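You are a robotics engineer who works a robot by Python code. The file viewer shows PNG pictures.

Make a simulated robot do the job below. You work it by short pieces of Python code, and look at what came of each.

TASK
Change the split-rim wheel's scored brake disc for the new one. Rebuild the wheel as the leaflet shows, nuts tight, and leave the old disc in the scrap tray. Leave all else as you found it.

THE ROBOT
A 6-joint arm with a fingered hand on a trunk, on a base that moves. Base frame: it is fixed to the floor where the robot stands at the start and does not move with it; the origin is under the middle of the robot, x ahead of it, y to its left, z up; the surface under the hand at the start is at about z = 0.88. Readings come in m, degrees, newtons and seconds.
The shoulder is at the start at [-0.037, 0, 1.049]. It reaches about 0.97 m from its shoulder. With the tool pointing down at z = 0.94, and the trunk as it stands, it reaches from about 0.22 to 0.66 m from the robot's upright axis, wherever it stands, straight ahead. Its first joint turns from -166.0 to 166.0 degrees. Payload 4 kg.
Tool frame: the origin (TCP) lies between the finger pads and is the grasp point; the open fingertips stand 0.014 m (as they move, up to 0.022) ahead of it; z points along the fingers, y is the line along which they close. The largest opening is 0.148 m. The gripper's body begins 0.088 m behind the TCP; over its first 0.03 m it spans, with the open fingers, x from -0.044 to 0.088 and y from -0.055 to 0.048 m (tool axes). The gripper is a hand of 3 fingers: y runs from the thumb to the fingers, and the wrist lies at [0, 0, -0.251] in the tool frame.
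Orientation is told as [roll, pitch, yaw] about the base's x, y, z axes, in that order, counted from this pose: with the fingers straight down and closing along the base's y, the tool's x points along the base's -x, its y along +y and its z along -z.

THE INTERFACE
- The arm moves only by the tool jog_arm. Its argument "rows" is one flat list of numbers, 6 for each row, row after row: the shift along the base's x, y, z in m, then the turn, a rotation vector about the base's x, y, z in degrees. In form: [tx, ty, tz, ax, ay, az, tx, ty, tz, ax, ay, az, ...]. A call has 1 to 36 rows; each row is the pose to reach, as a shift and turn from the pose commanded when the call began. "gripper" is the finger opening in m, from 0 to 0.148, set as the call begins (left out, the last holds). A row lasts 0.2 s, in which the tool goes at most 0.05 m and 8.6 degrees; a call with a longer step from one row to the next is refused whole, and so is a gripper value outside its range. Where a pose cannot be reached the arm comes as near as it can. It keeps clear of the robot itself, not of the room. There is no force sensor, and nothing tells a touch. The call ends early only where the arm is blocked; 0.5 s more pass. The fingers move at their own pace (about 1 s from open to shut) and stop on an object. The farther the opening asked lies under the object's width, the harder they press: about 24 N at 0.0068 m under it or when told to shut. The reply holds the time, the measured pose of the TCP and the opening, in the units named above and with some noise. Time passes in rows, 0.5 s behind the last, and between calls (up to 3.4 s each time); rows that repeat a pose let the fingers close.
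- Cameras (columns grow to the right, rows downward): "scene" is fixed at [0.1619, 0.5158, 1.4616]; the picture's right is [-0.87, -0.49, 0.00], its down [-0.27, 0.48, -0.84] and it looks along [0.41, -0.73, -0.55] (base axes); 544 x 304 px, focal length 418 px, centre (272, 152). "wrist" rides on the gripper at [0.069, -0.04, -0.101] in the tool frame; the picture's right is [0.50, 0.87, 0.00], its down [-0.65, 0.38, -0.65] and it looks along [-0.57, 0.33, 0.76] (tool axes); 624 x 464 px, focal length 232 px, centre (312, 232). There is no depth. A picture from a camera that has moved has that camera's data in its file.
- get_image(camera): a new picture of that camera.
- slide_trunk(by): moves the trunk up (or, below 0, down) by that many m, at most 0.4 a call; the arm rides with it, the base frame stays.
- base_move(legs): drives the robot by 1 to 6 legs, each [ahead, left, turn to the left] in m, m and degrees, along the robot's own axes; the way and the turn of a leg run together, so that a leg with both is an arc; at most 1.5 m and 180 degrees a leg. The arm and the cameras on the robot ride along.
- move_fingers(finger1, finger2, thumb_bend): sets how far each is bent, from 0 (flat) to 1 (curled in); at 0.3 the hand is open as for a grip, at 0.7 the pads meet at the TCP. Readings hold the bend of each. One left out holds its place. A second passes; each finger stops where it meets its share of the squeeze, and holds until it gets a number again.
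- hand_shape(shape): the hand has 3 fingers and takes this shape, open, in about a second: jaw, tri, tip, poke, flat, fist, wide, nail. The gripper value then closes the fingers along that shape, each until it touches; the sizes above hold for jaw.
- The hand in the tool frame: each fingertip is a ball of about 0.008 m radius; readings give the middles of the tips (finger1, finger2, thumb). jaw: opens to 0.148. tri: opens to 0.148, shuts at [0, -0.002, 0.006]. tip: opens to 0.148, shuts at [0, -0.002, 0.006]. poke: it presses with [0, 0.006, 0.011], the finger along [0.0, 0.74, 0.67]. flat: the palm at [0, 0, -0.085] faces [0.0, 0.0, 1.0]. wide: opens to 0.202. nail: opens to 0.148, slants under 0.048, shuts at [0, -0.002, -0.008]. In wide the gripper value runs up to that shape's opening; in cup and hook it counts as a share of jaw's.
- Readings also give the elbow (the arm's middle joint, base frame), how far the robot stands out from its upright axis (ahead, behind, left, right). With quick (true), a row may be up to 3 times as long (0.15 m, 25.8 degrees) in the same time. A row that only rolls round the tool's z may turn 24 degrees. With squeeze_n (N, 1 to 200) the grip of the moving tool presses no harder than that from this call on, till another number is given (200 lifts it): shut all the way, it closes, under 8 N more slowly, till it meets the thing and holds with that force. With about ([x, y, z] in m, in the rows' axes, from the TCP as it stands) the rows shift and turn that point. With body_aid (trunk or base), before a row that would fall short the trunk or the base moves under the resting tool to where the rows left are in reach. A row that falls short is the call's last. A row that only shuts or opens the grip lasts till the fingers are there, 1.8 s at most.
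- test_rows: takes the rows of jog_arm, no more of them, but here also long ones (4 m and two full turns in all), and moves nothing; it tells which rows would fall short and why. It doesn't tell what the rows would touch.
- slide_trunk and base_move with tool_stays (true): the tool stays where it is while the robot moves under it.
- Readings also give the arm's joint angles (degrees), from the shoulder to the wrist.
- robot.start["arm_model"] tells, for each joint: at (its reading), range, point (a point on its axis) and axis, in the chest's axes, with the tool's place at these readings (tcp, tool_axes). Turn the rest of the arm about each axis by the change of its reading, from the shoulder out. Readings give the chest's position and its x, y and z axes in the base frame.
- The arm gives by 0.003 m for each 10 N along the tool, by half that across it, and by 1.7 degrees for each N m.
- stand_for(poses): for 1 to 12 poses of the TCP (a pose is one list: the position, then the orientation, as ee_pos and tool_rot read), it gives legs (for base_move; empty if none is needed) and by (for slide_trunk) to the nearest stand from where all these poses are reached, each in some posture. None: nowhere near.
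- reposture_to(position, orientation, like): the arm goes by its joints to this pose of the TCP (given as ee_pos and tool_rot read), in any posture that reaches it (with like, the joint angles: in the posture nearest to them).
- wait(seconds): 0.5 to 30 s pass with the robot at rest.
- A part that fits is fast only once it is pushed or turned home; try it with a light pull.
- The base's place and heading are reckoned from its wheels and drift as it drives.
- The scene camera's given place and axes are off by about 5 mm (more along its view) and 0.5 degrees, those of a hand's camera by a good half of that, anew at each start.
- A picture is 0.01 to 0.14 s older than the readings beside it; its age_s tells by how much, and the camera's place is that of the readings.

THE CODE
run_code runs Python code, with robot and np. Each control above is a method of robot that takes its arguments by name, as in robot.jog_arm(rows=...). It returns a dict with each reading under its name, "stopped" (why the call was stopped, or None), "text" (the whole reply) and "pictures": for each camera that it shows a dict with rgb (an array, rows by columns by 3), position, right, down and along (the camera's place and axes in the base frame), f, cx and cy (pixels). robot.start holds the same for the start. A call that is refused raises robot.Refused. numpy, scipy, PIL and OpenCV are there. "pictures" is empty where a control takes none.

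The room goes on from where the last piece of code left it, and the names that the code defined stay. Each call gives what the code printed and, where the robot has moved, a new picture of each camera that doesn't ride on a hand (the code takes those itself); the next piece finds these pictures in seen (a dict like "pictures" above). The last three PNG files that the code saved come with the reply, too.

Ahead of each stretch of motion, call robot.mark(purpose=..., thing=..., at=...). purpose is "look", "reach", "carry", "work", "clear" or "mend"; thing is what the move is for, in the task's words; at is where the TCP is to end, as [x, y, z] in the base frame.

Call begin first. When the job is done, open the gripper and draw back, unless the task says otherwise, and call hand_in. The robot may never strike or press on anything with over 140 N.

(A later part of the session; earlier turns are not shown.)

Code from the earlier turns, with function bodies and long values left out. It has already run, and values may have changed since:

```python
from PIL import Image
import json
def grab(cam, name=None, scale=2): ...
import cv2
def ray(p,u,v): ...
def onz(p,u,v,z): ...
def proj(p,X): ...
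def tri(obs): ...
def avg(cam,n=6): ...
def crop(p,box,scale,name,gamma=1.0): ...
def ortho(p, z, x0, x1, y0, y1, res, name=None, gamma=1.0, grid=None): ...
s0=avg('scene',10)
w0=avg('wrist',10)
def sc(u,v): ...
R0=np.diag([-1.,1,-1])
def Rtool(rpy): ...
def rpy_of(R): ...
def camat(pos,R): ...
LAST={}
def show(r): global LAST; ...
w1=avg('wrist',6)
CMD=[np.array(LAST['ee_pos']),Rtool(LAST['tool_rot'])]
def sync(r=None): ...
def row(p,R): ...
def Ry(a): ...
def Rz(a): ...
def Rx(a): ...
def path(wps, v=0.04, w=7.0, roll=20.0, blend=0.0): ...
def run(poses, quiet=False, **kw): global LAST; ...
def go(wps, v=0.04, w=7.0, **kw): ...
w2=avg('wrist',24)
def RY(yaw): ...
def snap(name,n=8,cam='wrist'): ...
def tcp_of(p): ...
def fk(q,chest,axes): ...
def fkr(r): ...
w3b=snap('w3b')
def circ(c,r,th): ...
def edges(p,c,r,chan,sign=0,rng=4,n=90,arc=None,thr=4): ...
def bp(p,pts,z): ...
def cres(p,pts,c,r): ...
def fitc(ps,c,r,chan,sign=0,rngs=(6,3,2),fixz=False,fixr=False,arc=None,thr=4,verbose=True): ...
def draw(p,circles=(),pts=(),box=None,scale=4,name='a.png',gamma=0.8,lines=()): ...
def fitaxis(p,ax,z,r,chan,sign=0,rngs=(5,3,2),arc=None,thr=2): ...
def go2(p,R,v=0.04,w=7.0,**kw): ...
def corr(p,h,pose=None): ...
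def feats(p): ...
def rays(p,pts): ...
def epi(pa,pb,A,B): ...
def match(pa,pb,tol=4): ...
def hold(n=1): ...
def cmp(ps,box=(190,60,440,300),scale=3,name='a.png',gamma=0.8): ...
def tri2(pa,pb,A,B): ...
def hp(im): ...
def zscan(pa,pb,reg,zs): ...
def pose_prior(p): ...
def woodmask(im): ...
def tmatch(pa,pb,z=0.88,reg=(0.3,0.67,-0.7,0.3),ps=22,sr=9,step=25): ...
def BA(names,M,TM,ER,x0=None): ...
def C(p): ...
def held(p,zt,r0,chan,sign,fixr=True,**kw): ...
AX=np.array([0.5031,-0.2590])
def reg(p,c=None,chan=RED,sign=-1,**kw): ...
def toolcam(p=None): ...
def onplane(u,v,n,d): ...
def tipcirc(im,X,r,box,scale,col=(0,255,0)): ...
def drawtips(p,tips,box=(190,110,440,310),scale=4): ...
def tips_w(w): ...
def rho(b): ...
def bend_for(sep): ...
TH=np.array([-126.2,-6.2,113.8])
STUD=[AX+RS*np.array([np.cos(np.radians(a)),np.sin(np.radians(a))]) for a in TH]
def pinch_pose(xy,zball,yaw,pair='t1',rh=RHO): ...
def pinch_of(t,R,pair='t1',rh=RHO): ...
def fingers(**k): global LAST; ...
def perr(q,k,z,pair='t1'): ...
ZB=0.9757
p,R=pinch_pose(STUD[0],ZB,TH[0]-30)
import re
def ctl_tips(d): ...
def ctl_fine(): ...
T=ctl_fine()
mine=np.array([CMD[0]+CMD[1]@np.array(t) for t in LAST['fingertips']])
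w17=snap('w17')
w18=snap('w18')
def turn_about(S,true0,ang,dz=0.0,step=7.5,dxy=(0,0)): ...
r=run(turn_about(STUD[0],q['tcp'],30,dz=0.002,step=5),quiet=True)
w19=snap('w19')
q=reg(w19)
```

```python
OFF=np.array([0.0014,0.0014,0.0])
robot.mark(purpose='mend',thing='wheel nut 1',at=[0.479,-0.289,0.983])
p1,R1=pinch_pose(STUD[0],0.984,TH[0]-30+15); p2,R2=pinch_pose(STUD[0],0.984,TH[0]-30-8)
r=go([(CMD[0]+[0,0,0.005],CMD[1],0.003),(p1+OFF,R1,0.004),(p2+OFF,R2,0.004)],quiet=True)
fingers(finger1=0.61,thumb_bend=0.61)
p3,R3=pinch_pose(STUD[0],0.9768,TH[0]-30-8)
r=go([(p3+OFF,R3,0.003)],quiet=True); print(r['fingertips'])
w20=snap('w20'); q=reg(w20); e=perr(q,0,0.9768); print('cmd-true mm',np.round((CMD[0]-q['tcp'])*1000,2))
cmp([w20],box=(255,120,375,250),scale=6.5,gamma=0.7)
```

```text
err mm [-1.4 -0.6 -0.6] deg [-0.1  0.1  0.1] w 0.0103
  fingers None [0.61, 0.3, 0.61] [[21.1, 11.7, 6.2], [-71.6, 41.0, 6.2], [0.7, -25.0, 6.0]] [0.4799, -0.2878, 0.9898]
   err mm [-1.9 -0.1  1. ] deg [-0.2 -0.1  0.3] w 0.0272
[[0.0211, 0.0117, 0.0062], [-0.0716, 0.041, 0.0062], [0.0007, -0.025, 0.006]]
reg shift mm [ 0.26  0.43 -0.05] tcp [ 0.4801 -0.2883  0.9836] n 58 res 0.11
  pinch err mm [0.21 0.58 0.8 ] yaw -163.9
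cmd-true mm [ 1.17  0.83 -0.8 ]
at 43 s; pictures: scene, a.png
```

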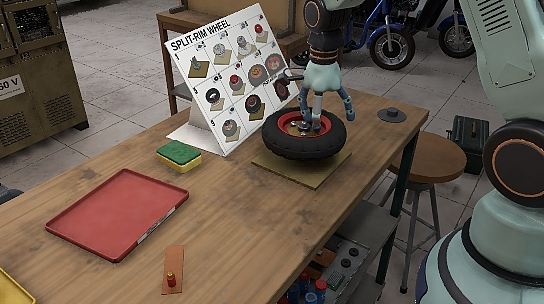

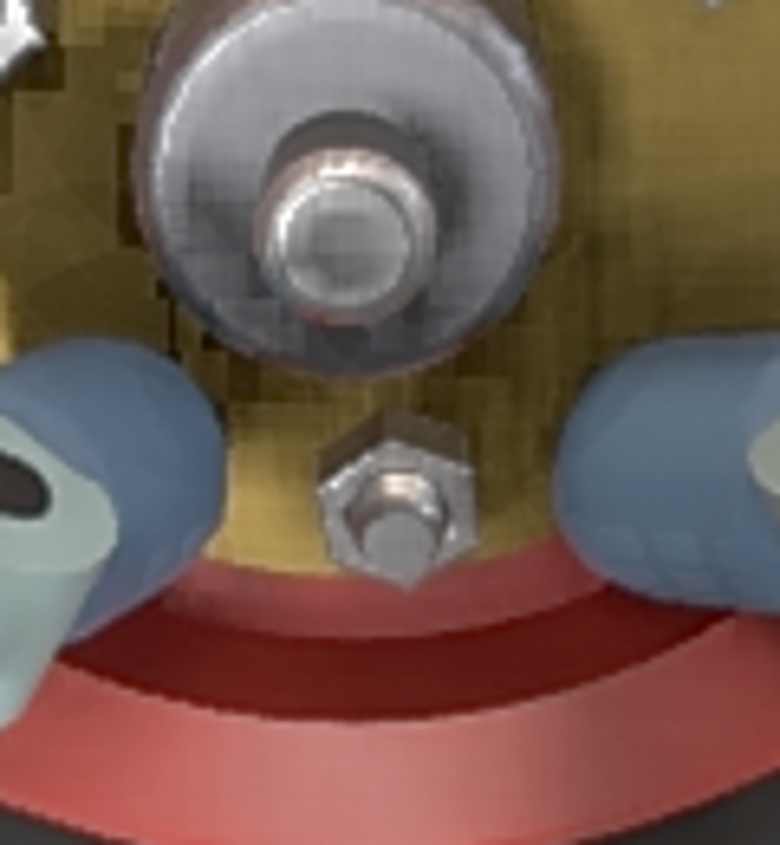

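```python
robot.mark(purpose='work',thing='wheel nut 1',at=[0.48,-0.289,0.983])
r=go([(CMD[0]+[0,-0.0003,-0.0009],CMD[1],0.003)],quiet=True)
fingers(finger1=0.7,thumb_bend=0.67)
def look(name,k=0,z=0.9765,pair='t1',n=6):
    p=snap(name,n); q=reg(p); e=perr(q,k,z,pair); print('  cmd-true mm',np.round((CMD[0]-q['tcp'])*1000,2))
    T=np.array([q['tcp']+q['R']@np.array(t) for t in LAST['fingertips']]); d=T[:,:2]-STUD[k]
    print('  balls r',np.round(np.hypot(*d.T)*1000,1),'ang',np.round((np.degrees(np.arctan2(d[:,1],d[:,0]))-TH[k]+180)%360-180),'z',np.round(T[:,2],4))
    q['name']=name; return q
q=look('w21')
cmp([w20,q],box=(255,120,375,250),scale=6.5,gamma=0.7)
```

```text
err mm [-0.6 -0.3  0.4] deg [-0.2 -0.2  0.3] w 0.0269
  fingers None [0.67, 0.3, 0.68] [[8.7, 5.7, 7.8], [-71.6, 41.0, 6.2], [-0.4, -16.2, 7.4]] [0.4824, -0.2885, 0.9845]
reg shift mm [-0.2   0.02  0.29] tcp [ 0.4824 -0.289   0.9852] n 56 res 0.07
  pinch err mm [ 2.59 -0.11  2.74] yaw -164.0
  cmd-true mm [-1.16  1.21 -3.31]
  balls r [11.3 88.7 12.4] ang [  75.   -7. -105.] z [0.9775 0.9788 0.9777]
at 45 s; pictures: scene, a.png
```

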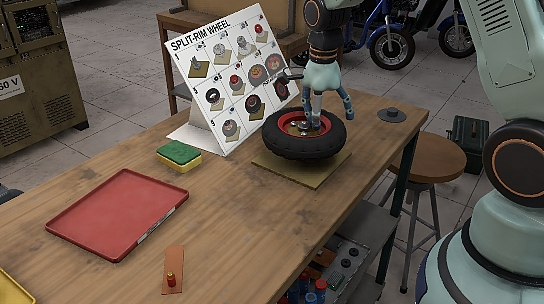

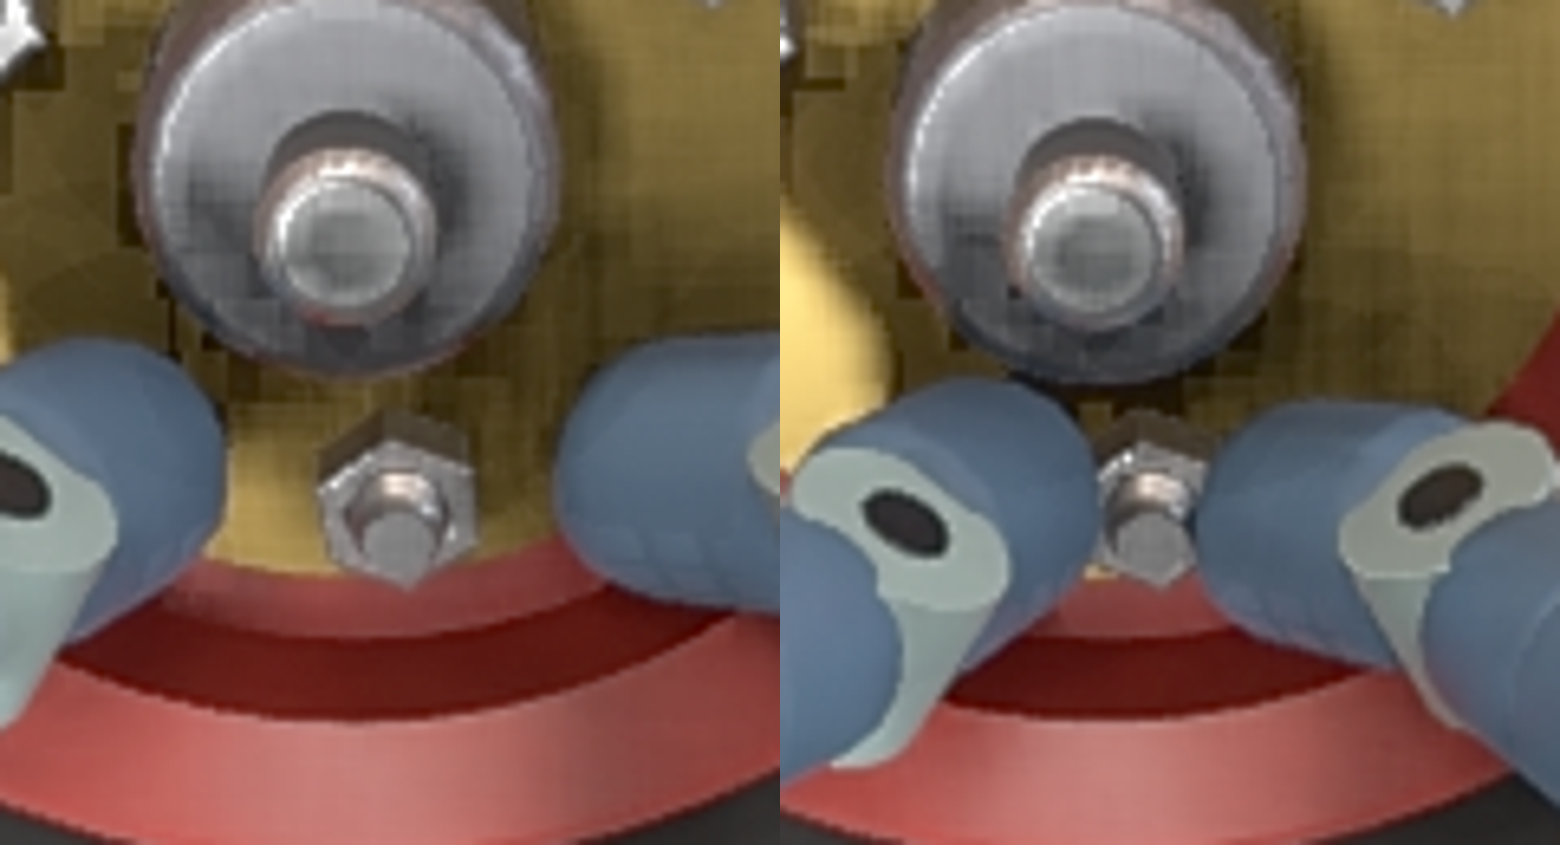

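```python
r=run([(CMD[0]-[0,0,0.0015],CMD[1])],quiet=True) if False else None
rows=turn_about(STUD[0],q['tcp'],28,step=4)
rows=[(p_-[0,0,0.0015],R_) for p_,R_ in rows]
r=run(rows,quiet=True); print(r['fingertips'],r['bend'])
q2=look('w22')
cmp([q,q2],box=(255,120,375,250),scale=6.5,gamma=0.7)
```

```text
err mm [ 0.4 -2.9  3.8] deg [ 0.2 -0.2 -0. ] w 0.0078
[[0.0091, 0.0032, 0.0065], [-0.0716, 0.041, 0.0062], [0.0002, -0.0161, 0.008]] [0.69, 0.3, 0.67]
reg shift mm [ 0.28 -0.05 -0.28] tcp [ 0.4856 -0.292   0.9844] n 56 res 0.1
  pinch err mm [ 2.46 -1.14  1.97] yaw -136.2
  cmd-true mm [-1.29  3.47 -4.04]
  balls r [10.2 90.8 11.2] ang [ 99.  22. -70.] z [0.978  0.9779 0.9764]
at 47 s; pictures: scene, a.png
```

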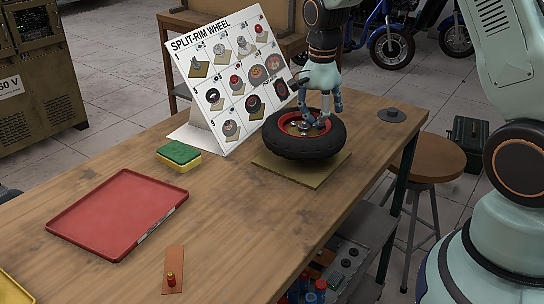

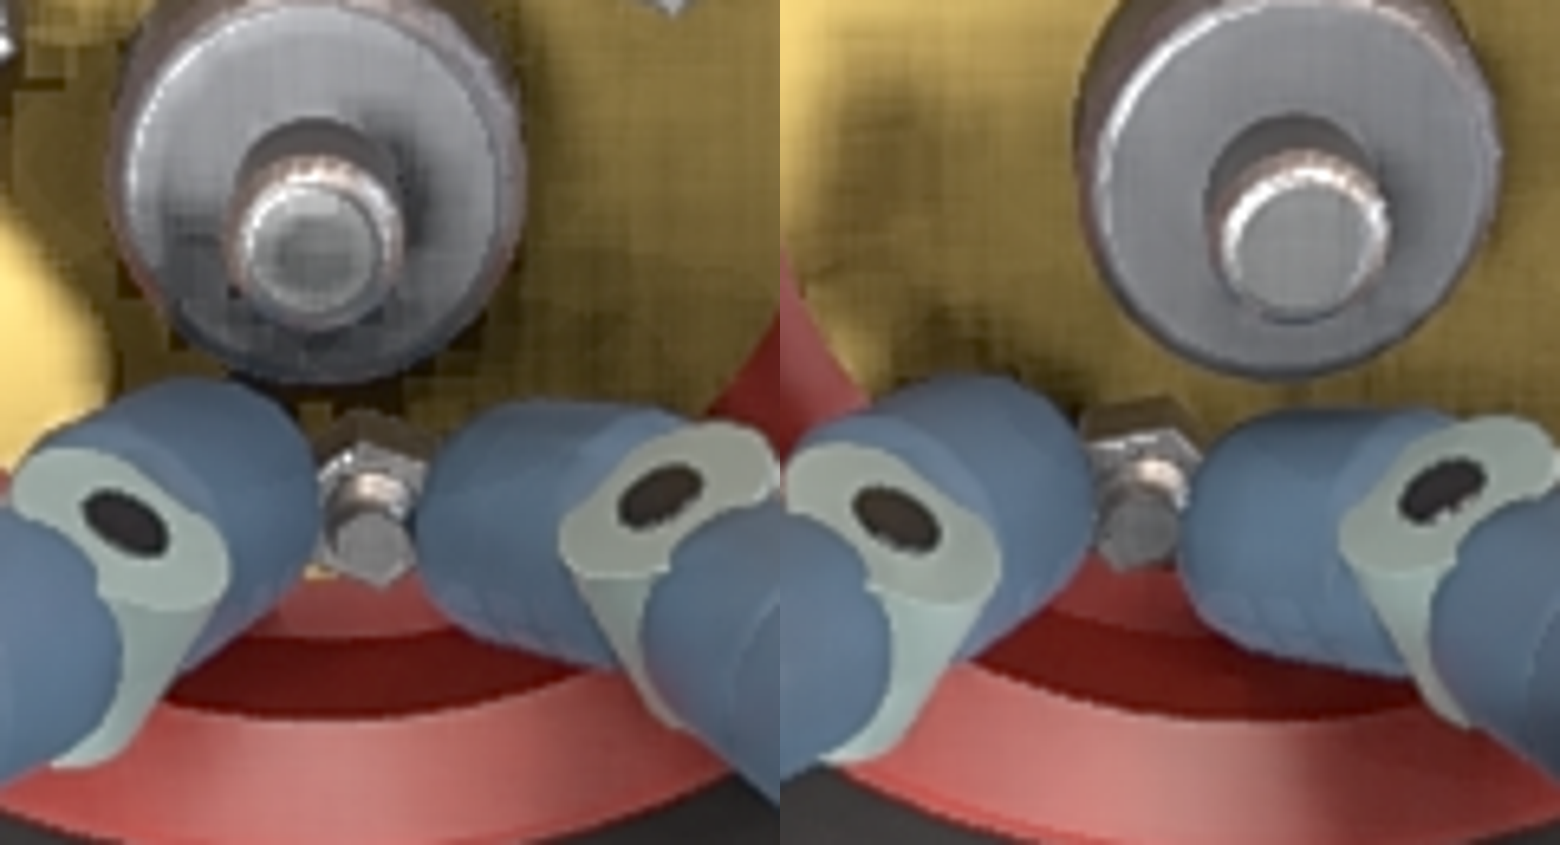

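```python
ims=[ortho(C(p) if 'read' in p else p,0.88,0.25,1.05,-0.2,0.75,0.0012,grid=0.1) for p in (w0,w1,w3b,w2)]
Image.fromarray(np.vstack([np.hstack(ims[:2]),np.hstack(ims[2:])])).save('a.png')
crop(s0,(140,230,220,304),14,'b.png',gamma=0.8)
crop(s0,(270,190,420,304),9,'c.png',gamma=0.6)
```

```text
at 47 s; pictures: a.png, b.png, c.png
```

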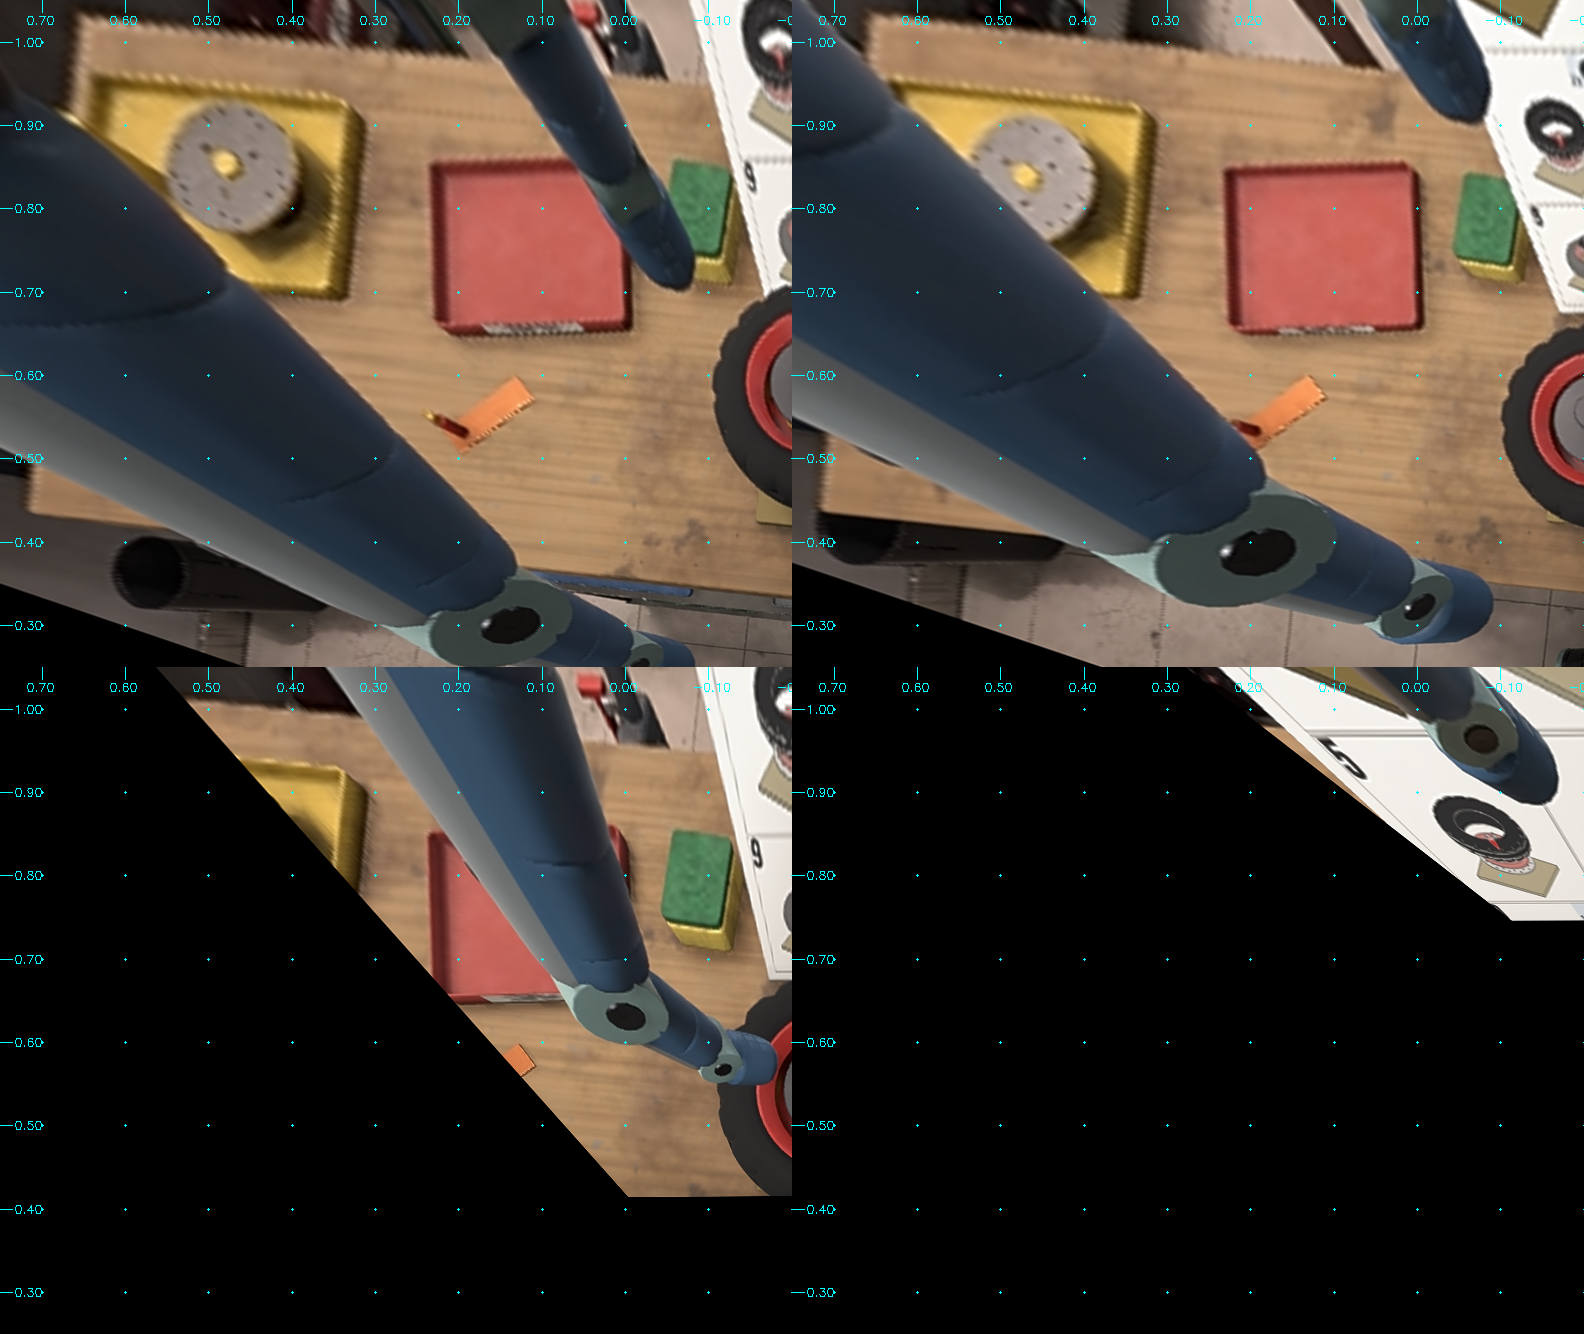

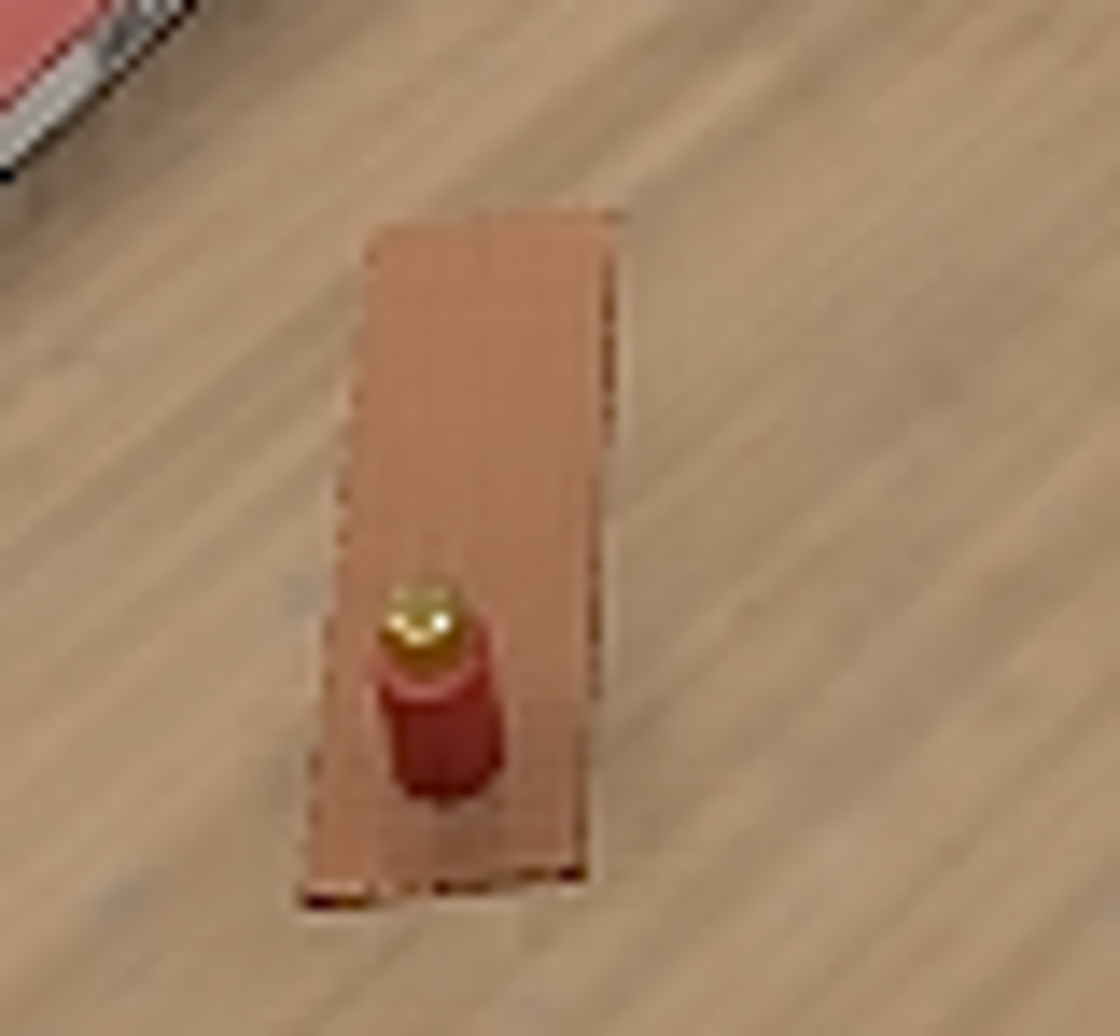

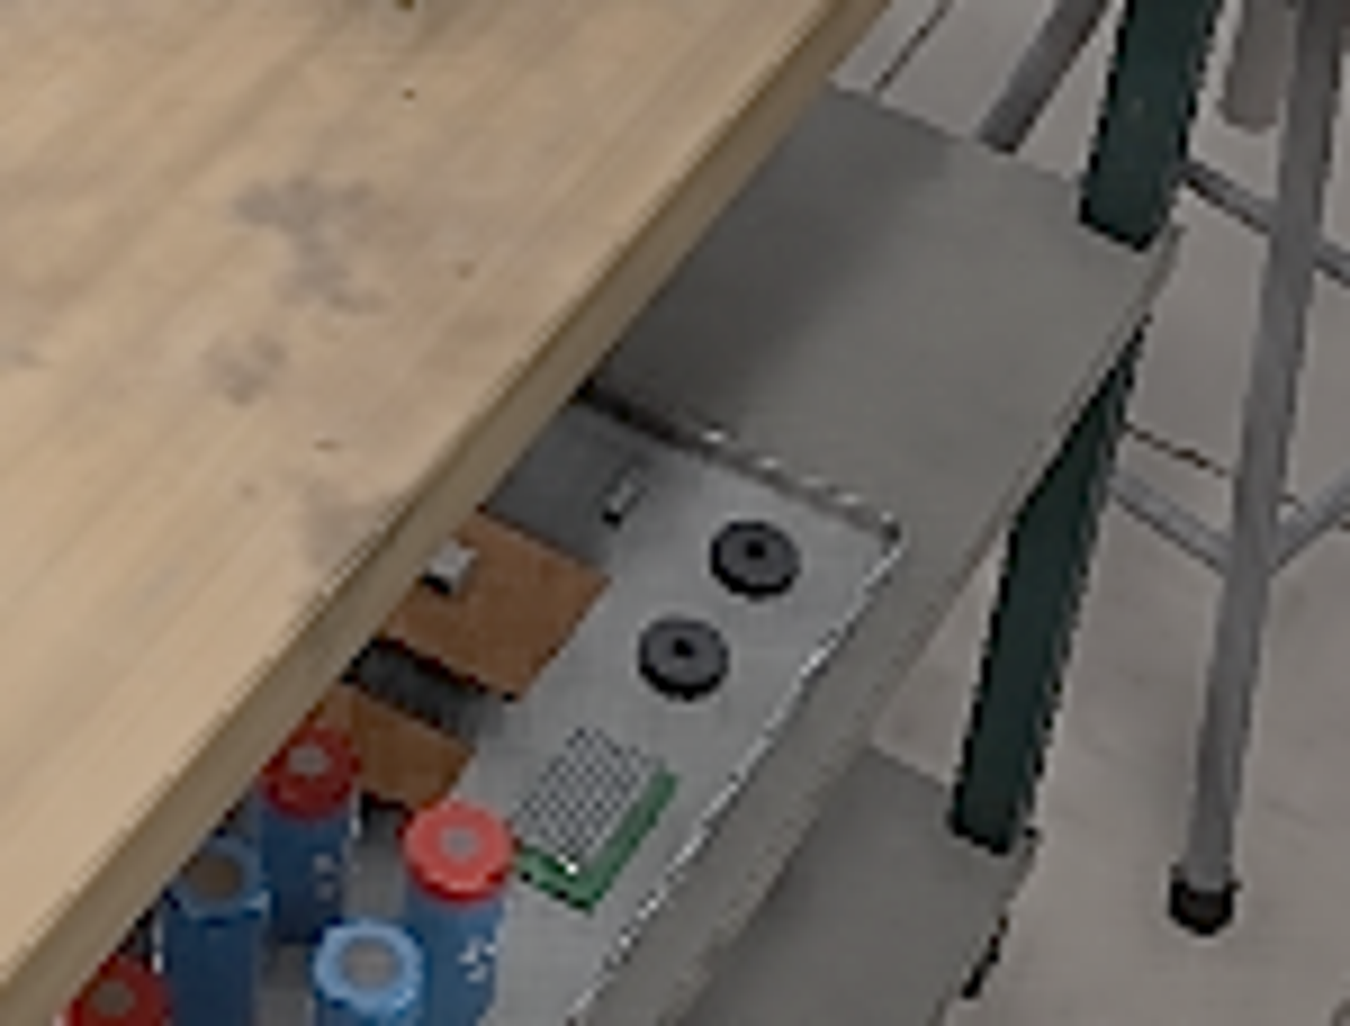

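```python
Rv=Rz(85)@Ry(-15)@Rz(-30)@R0
Pv=np.array([0.50,0.0,1.10])
print(robot.test_rows(rows=row([0.485,-0.29,1.06],CMD[1])+row([0.49,-0.15,1.1],RY(-40))+row(Pv,Rv))['text'])
robot.mark(purpose='clear',thing='wheel nut 1',at=[0.485,-0.29,1.0])
r=run(turn_about(STUD[0],q2['tcp'],-8,dz=0.004,step=4),quiet=True)
fingers(finger1=0.62,thumb_bend=0.62)
r=go([(CMD[0]+[0,0,0.03],CMD[1],0.01)],quiet=True)
w23=snap('w23'); q=reg(w23)
robot.mark(purpose='look',thing='a spanner for the nuts',at=[float(x) for x in Pv])
r=go([([0.485,-0.25,1.06],RY(-120)),([0.49,-0.12,1.1],RY(-30)),(Pv,Rv)],w=8.4,gripper=0.148)
w24=snap('w24',12)
draw(w24,scale=2)
ortho(C(w24),0.88,0.25,1.05,-0.05,0.8,0.0008,'b.png',grid=0.1)
ortho(q,0.973,AX[0]-0.05,AX[0]+0.05,AX[1]-0.05,AX[1]+0.05,0.00015,'c.png',gamma=0.7,grid=0.01)
```

```text
would fall short: row 3 (row 3: joint 6 at its end (1 is at the shoulder); short by 0.018 m and 32.0 degrees; another posture of the arm reaches the last pose; with body_aid the robot looks for a place from which the rows are in reach)
fingertips at the last pose, as now bent (base frame): [[0.491, -0.004, 1.092], [0.506, 0.08, 1.115], [0.513, -0.008, 1.09]]
   err mm [ 0.2 -0.1  2.5] deg [-0.4  0.2 -0.1] w 0.0079
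  fingers None [0.62, 0.3, 0.61] [[19.1, 11.6, 5.3], [-71.6, 41.0, 6.2], [-0.6, -24.6, 5.5]] [0.4825, -0.2898, 0.984]
   err mm [-1.7 -1.5  0.6] deg [-0.4  0.2 -0.1] w 0.0251
reg shift mm [-0.27 -0.3  -0.43] tcp [ 0.4811 -0.291   1.0144] n 55 res 0.11
t 54.8 stopped None pos [0.5002, -0.0014, 1.1002] rot [7.5, -13.0, 54.4] w 0.1475 bend [0.29, 0.3, 0.3]
   q [-1.3, 7.9, 0.0, 110.7, 18.1, 55.3, -154.3] base [0.0773, -0.072, 0.3] trunk [-0.299, 0.018] out [0.503, 0.26, 0.352, 0.26]
   err mm [ 0.2 -1.4  0.2] deg [-0.  -0.1  0.2] w 0.1475
at 55 s; pictures: scene, a.png, b.png, c.png
```

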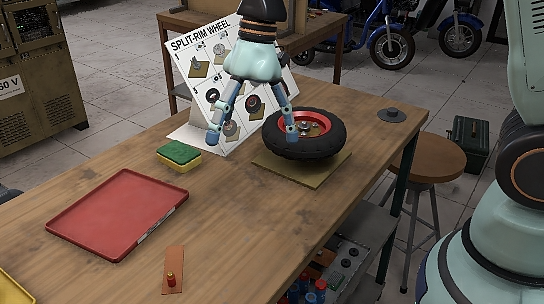

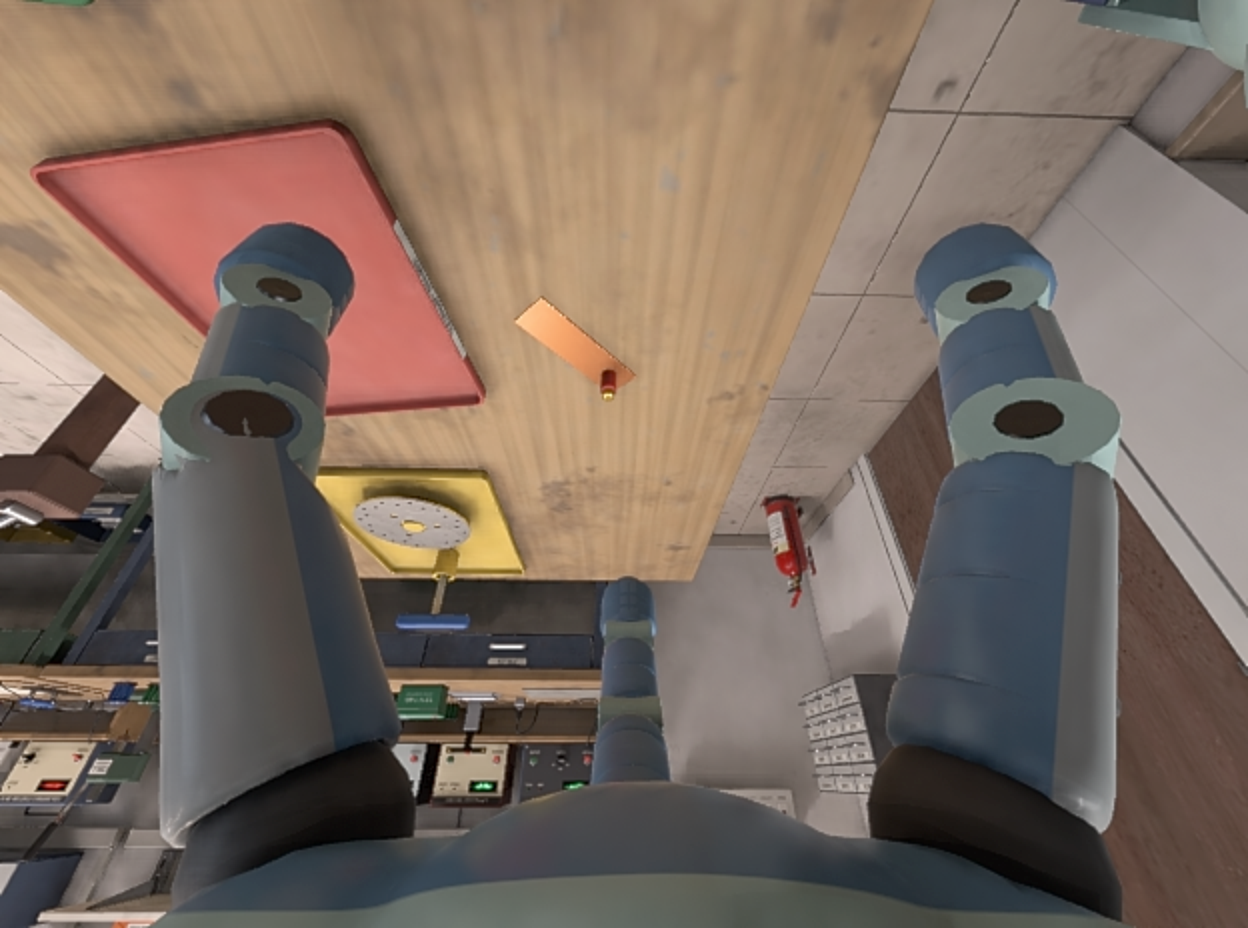

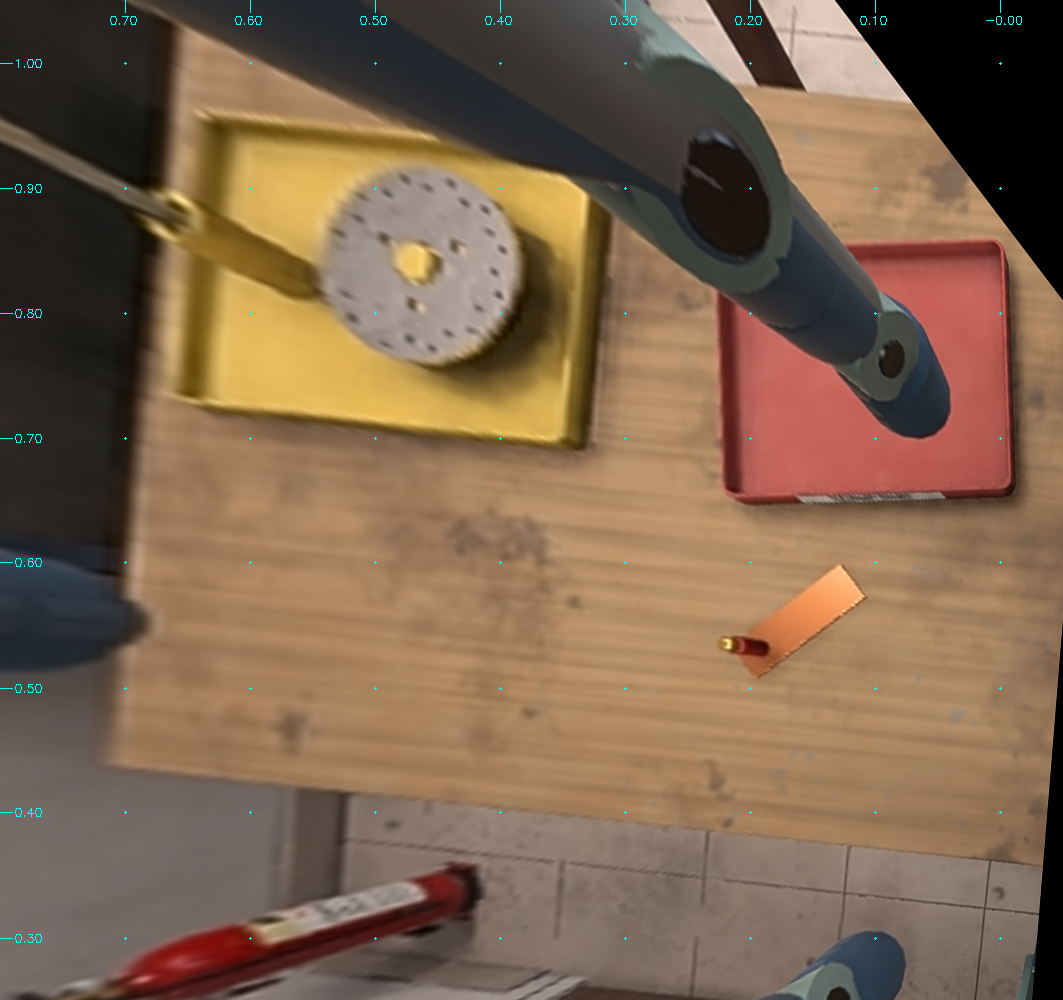

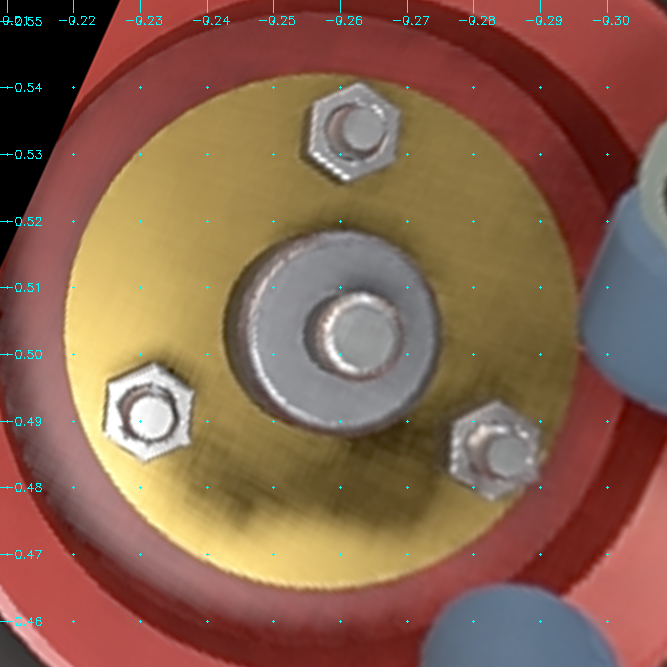

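```python
w24=snap('w24',24); q=C(w24)
im=Image.fromarray(w24['rgb']).crop((160,225,275,325)).resize((1380,1200),Image.BICUBIC).rotate(180); im.save('a.png')
# label on the red tray's near wall
def planeimg(p,O,U,V,w,h,res):
    a,b=np.meshgrid(np.arange(0,w,res),np.arange(0,h,res)); P=O+a[...,None]*U+b[...,None]*V
    uv=proj(p,P).astype(np.float32); return cv2.remap(p['rgb'],uv[...,0]-0.5,uv[...,1]-0.5,cv2.INTER_CUBIC)
U=np.array([0.06,-1,0]); U/=np.linalg.norm(U)
Image.fromarray(np.vstack([planeimg(p,np.array([0.642+dx,0.19,0.915]),U,np.array([0,0,-1.]),0.18,0.05,0.00015) for p,dx in ((q,0),(C(w1),0),(w0,0),(s0,0.012))])).save('b.png')
print(onz(q,447/2,552/2,0.883),onz(q,449/2,549/2,0.883))
for z in (0.89,0.9,0.905,0.91,0.92): print(z,onz(q,413/2,526/2,z),onz(C(w1),888/2,644/2,z),onz(w0,280+851/6,260+559/6,z))
```

```text
[0.82463369 0.55012745 0.883     ] [0.81702677 0.53925966 0.883     ]
0.89 [0.82850258 0.44589217 0.89      ] [0.8306781  0.45990054 0.89      ] [0.83663797 0.45589287 0.89      ]
0.9 [0.816764   0.42675075 0.9       ] [0.82000884 0.44068446 0.9       ] [0.82051321 0.43351116 0.9       ]
0.905 [0.81089471 0.41718003 0.905     ] [0.81467422 0.43107642 0.905     ] [0.81245083 0.42232031 0.905     ]
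0.91 [0.80502542 0.40760932 0.91      ] [0.80933959 0.42146838 0.91      ] [0.80438845 0.41112946 0.91      ]
0.92 [0.79328684 0.38846789 0.92      ] [0.79867033 0.4022523  0.92      ] [0.78826368 0.38874776 0.92      ]
at 55 s; pictures: a.png, b.png
```

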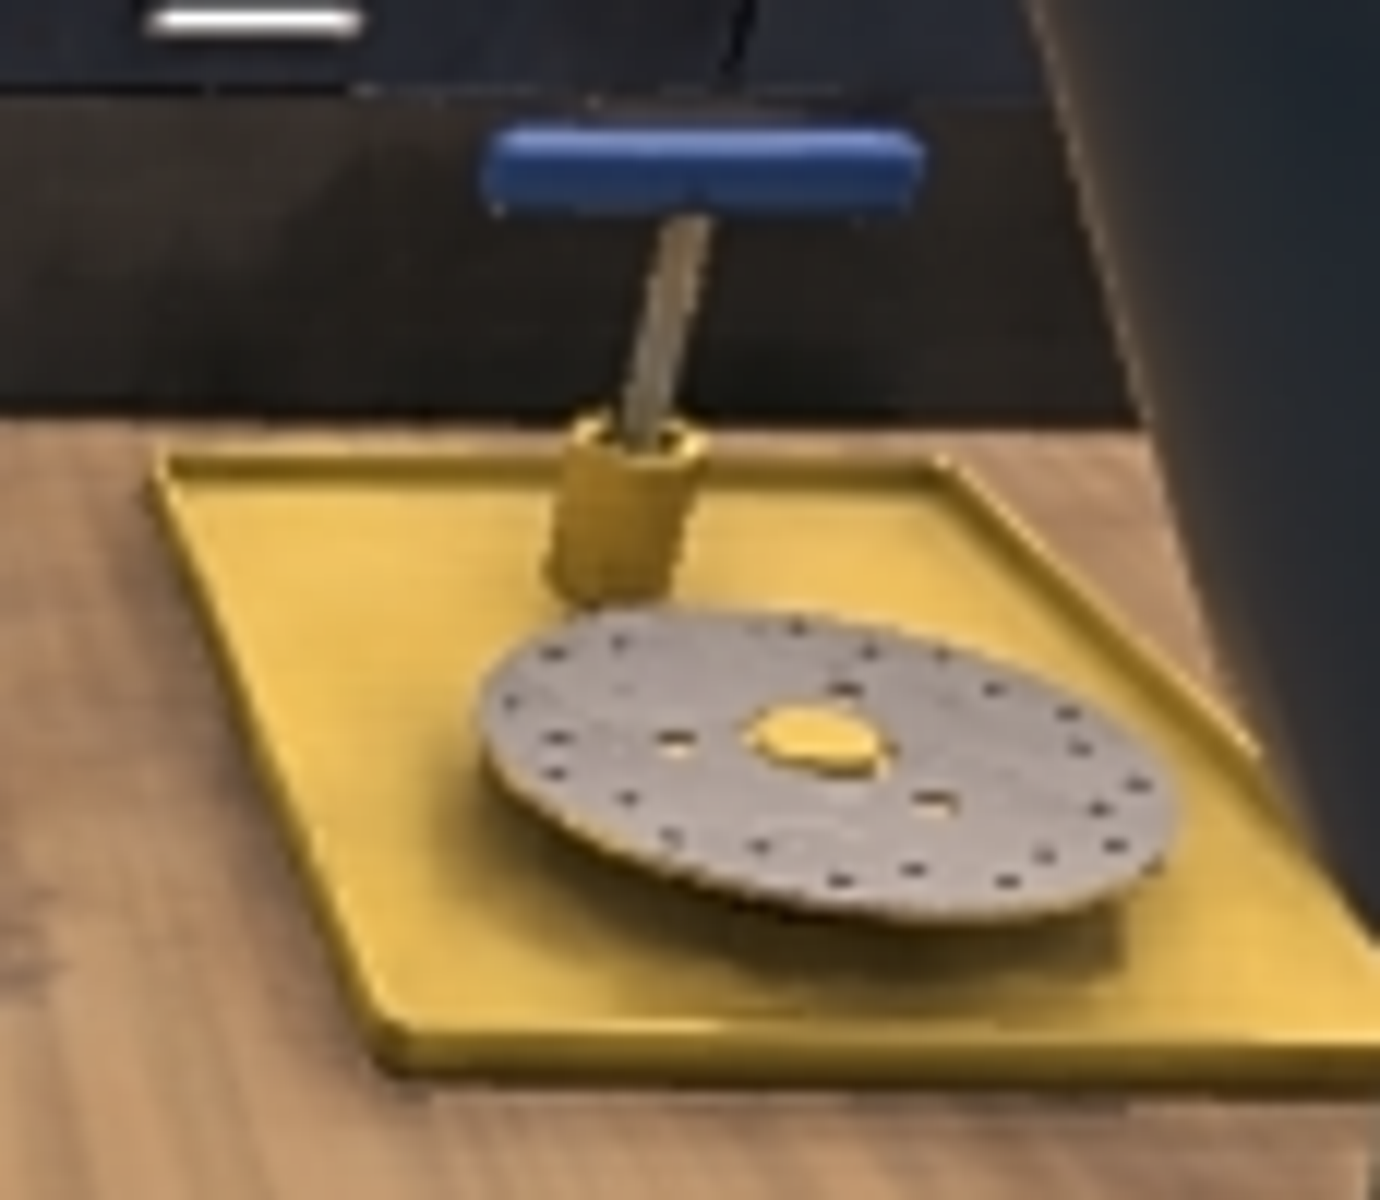

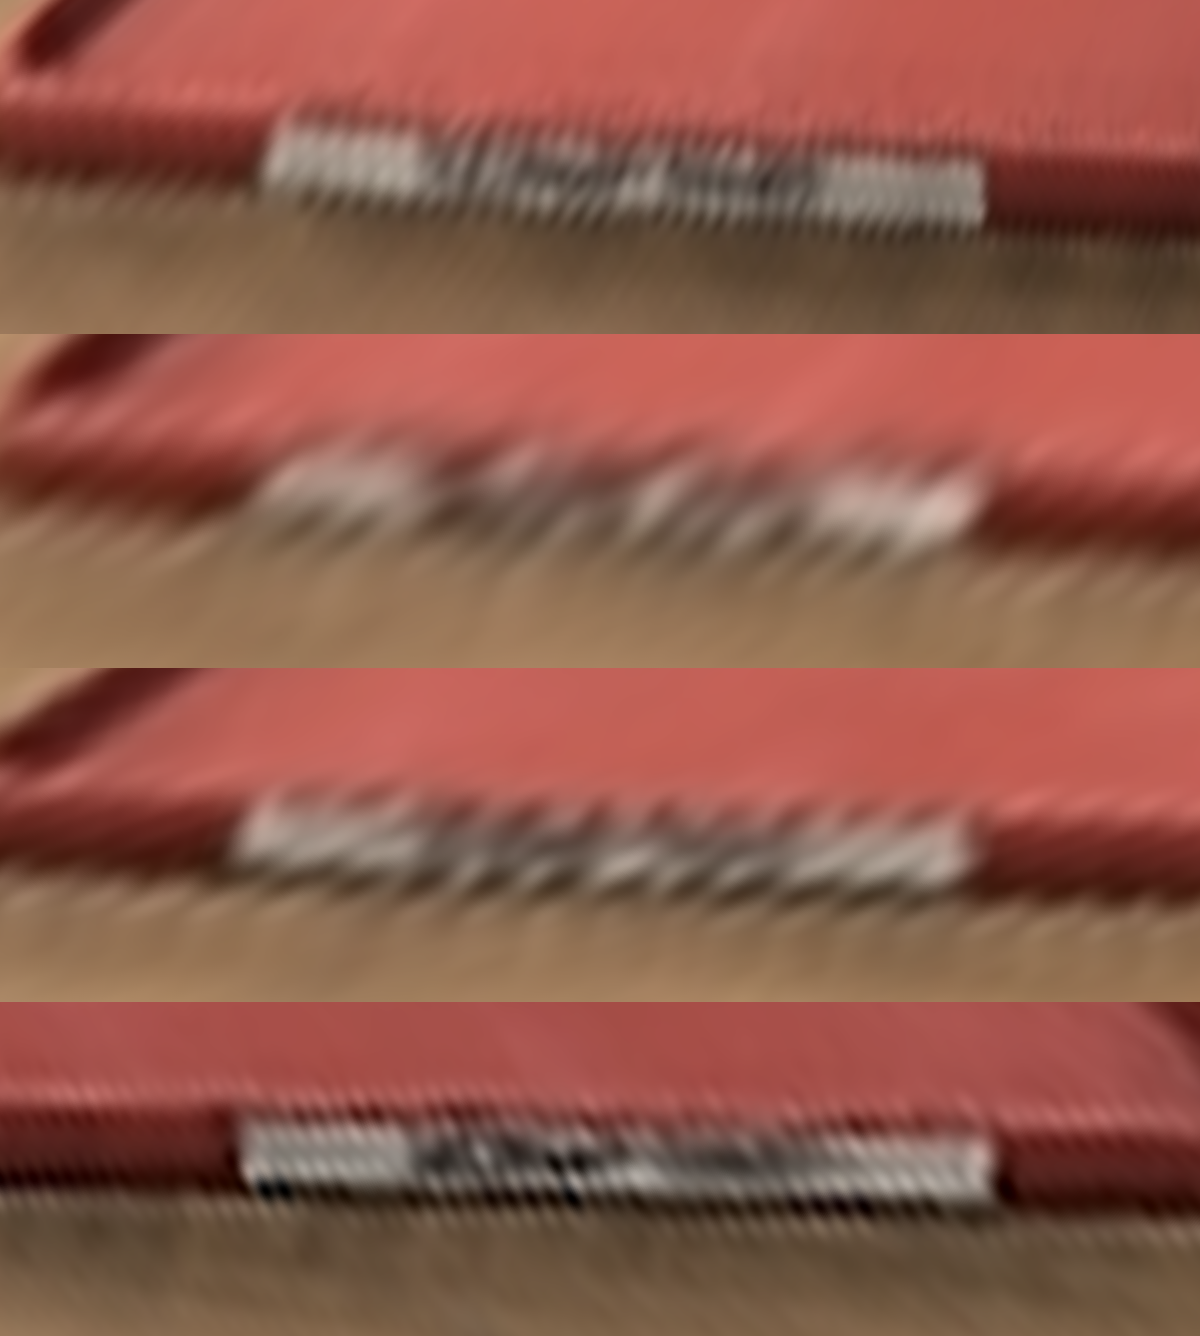

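```python
def rot_px(u,v): return (275-u/12, 325-v/12)
o,d=ray(q,*rot_px(612,585)); Hb=onz(q,*rot_px(612,580),0.883); print('holder base',Hb)
for nm,uv in [('holder top',(638,437)),('bar mid',(703,168)),('bar L',(482,172)),('bar R',(926,165))]:
    o,d=ray(q,*rot_px(*uv)); t=(Hb[1]-o[1])/d[1]; print(nm,np.round(o+t*d,4))
for uv in [(860,455),(1125,125),(1000,280),(715,545),(800,540),(780,500)]: print(uv,np.round(onz(q,uv[0]/2,uv[1]/2,0),2))
for uv in [(693,579),(932,0),(800,320)]: print('edge',np.round(onz(q,uv[0]/2,uv[1]/2,0.88),4))
for PP in ([[0.825,0.555,1.0],[0.825,0.555,1.06]],[[0.825,0.555,1.0]],[[0.80,0.555,1.0]],[[0.78,0.555,1.0]],[[0.8,0.405,0.92]],[[0.77,0.5,0.92]],[[0.77,0.405,0.92]]):
    r=robot.stand_for(poses=[P+[0,0,0] for P in PP]); print(PP,r['legs'],r['by'])
for x in (0.72,0.74,0.76,0.77,0.78,0.79):
    print(x,[robot.test_rows(rows=row([x,-0.072,z],RY(0)))['text'][:110].split('\n')[0] for z in (0.92,1.0,1.06)])
```

```text
holder base [0.82510885 0.55526221 0.883     ]
holder top [0.8232 0.5553 0.9219]
bar mid [0.8239 0.5553 0.9889]
bar L [0.7693 0.5553 0.9889]
bar R [0.8796 0.5553 0.9886]
(860, 455) [-0.39  1.63  0.  ]
(1125, 125) [-0.55  0.4   0.  ]
(1000, 280) [-0.5   0.78  0.  ]
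(715, 545) [0.16 2.53 0.  ]
(800, 540) [-0.33  2.49  0.  ]
(780, 500) [-0.12  2.    0.  ]
edge [0.437  0.7032 0.88  ]
edge [ 0.3581 -0.034   0.88  ]
edge [0.3771 0.144  0.88  ]
[[0.825, 0.555, 1.0], [0.825, 0.555, 1.06]] [[0.525, 1.05, 0.0]] 0.0
[[0.825, 0.555, 1.0]] [[0.525, 1.05, 0.0]] 0.0
[[0.8, 0.555, 1.0]] [[0.525, 1.05, 0.0]] 0.0
[[0.78, 0.555, 1.0]] [[0.525, 1.05, 0.0]] 0.0
[[0.8, 0.405, 0.92]] [[0.6, 1.05, 0.0]] 0.0
[[0.77, 0.5, 0.92]] [[0.525, 1.05, 0.0]] 0.0
[[0.77, 0.405, 0.92]] [[0.75, 1.05, 0.0]] 0.0
0.72 ['every row is in reach', 'every row is in reach', 'every row is in reach']
0.74 ['every row is in reach', 'every row is in reach', 'every row is in reach']
0.76 ['every row is in reach', 'every row is in reach', 'every row is in reach']
0.77 ['every row is in reach', 'every row is in reach', 'every row is in reach']
0.78 ['every row is in reach', 'every row is in reach', 'would fall short: row 1 (row 1: the arm is stretched; short by 0.009 m and 2.0 degrees; no clear posture reach']
0.79 ['every row is in reach', 'would fall short: row 1 (row 1: the arm is stretched; short by 0.009 m and 2.0 degrees; no clear posture reach', 'would fall short: row 1 (row 1: the arm is stretched; short by 0.018 m and 4.0 degrees; no clear posture reach']
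at 55 s; pictures: scene
```

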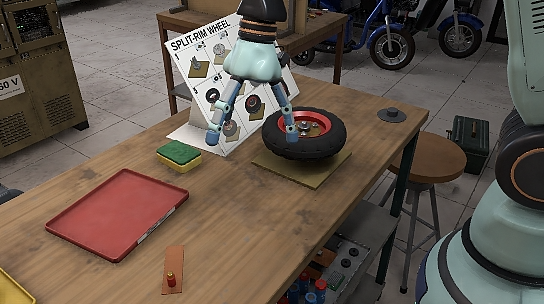

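```python
def drive_to(x,y,hd=None):
    global LAST
    bx,by,bh=LAST['robot x, y, heading']; c,s=np.cos(np.radians(bh)),np.sin(np.radians(bh))
    dx,dy=x-bx,y-by
    r=robot.base_move(legs=[[float(c*dx+s*dy),float(-s*dx+c*dy),0.0 if hd is None else float(hd-bh)]]); show(r)
    resync(); return r
def resync():
    """take the controller's own aim (from test_rows) as CMD"""
    sync(LAST)
    T=ctl_fine(); t=np.array(LAST['fingertips'])
    CMD[0]=T.mean(0)-CMD[1]@t.mean(0)
    print('   aim - reading mm',np.round((CMD[0]-np.array(LAST['ee_pos']))*1000,1))
robot.mark(purpose='reach',thing='T-handle wrench',at=[0.824,0.555,0.995])
r=drive_to(0.147,0.545)
w25=snap('w25'); draw(w25,scale=2)
print(robot.test_rows(rows=row([0.80,0.555,1.06],RY(0))+row([0.824,0.555,1.06],RY(0))+row([0.824,0.555,0.995],RY(0)))['text'])
```

```text
t 60.6 stopped None pos [0.5797, 0.606, 1.1006] rot [7.5, -13.1, 53.8] w 0.1475 bend [0.29, 0.3, 0.3]
   q [-1.2, 7.9, 0.0, 110.7, 18.1, 55.2, -154.3] base [0.1551, 0.5373, -0.5] trunk [-0.299, 0.018] out [0.502, 0.26, 0.351, 0.26]
   aim - reading mm [-0.9  0.1 -0.3]
every row is in reach
fingertips at the last pose, as now bent (base frame): [[0.753, 0.597, 0.989], [0.895, 0.597, 0.989], [0.824, 0.474, 0.989]]
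at 61 s; pictures: scene, a.png
```

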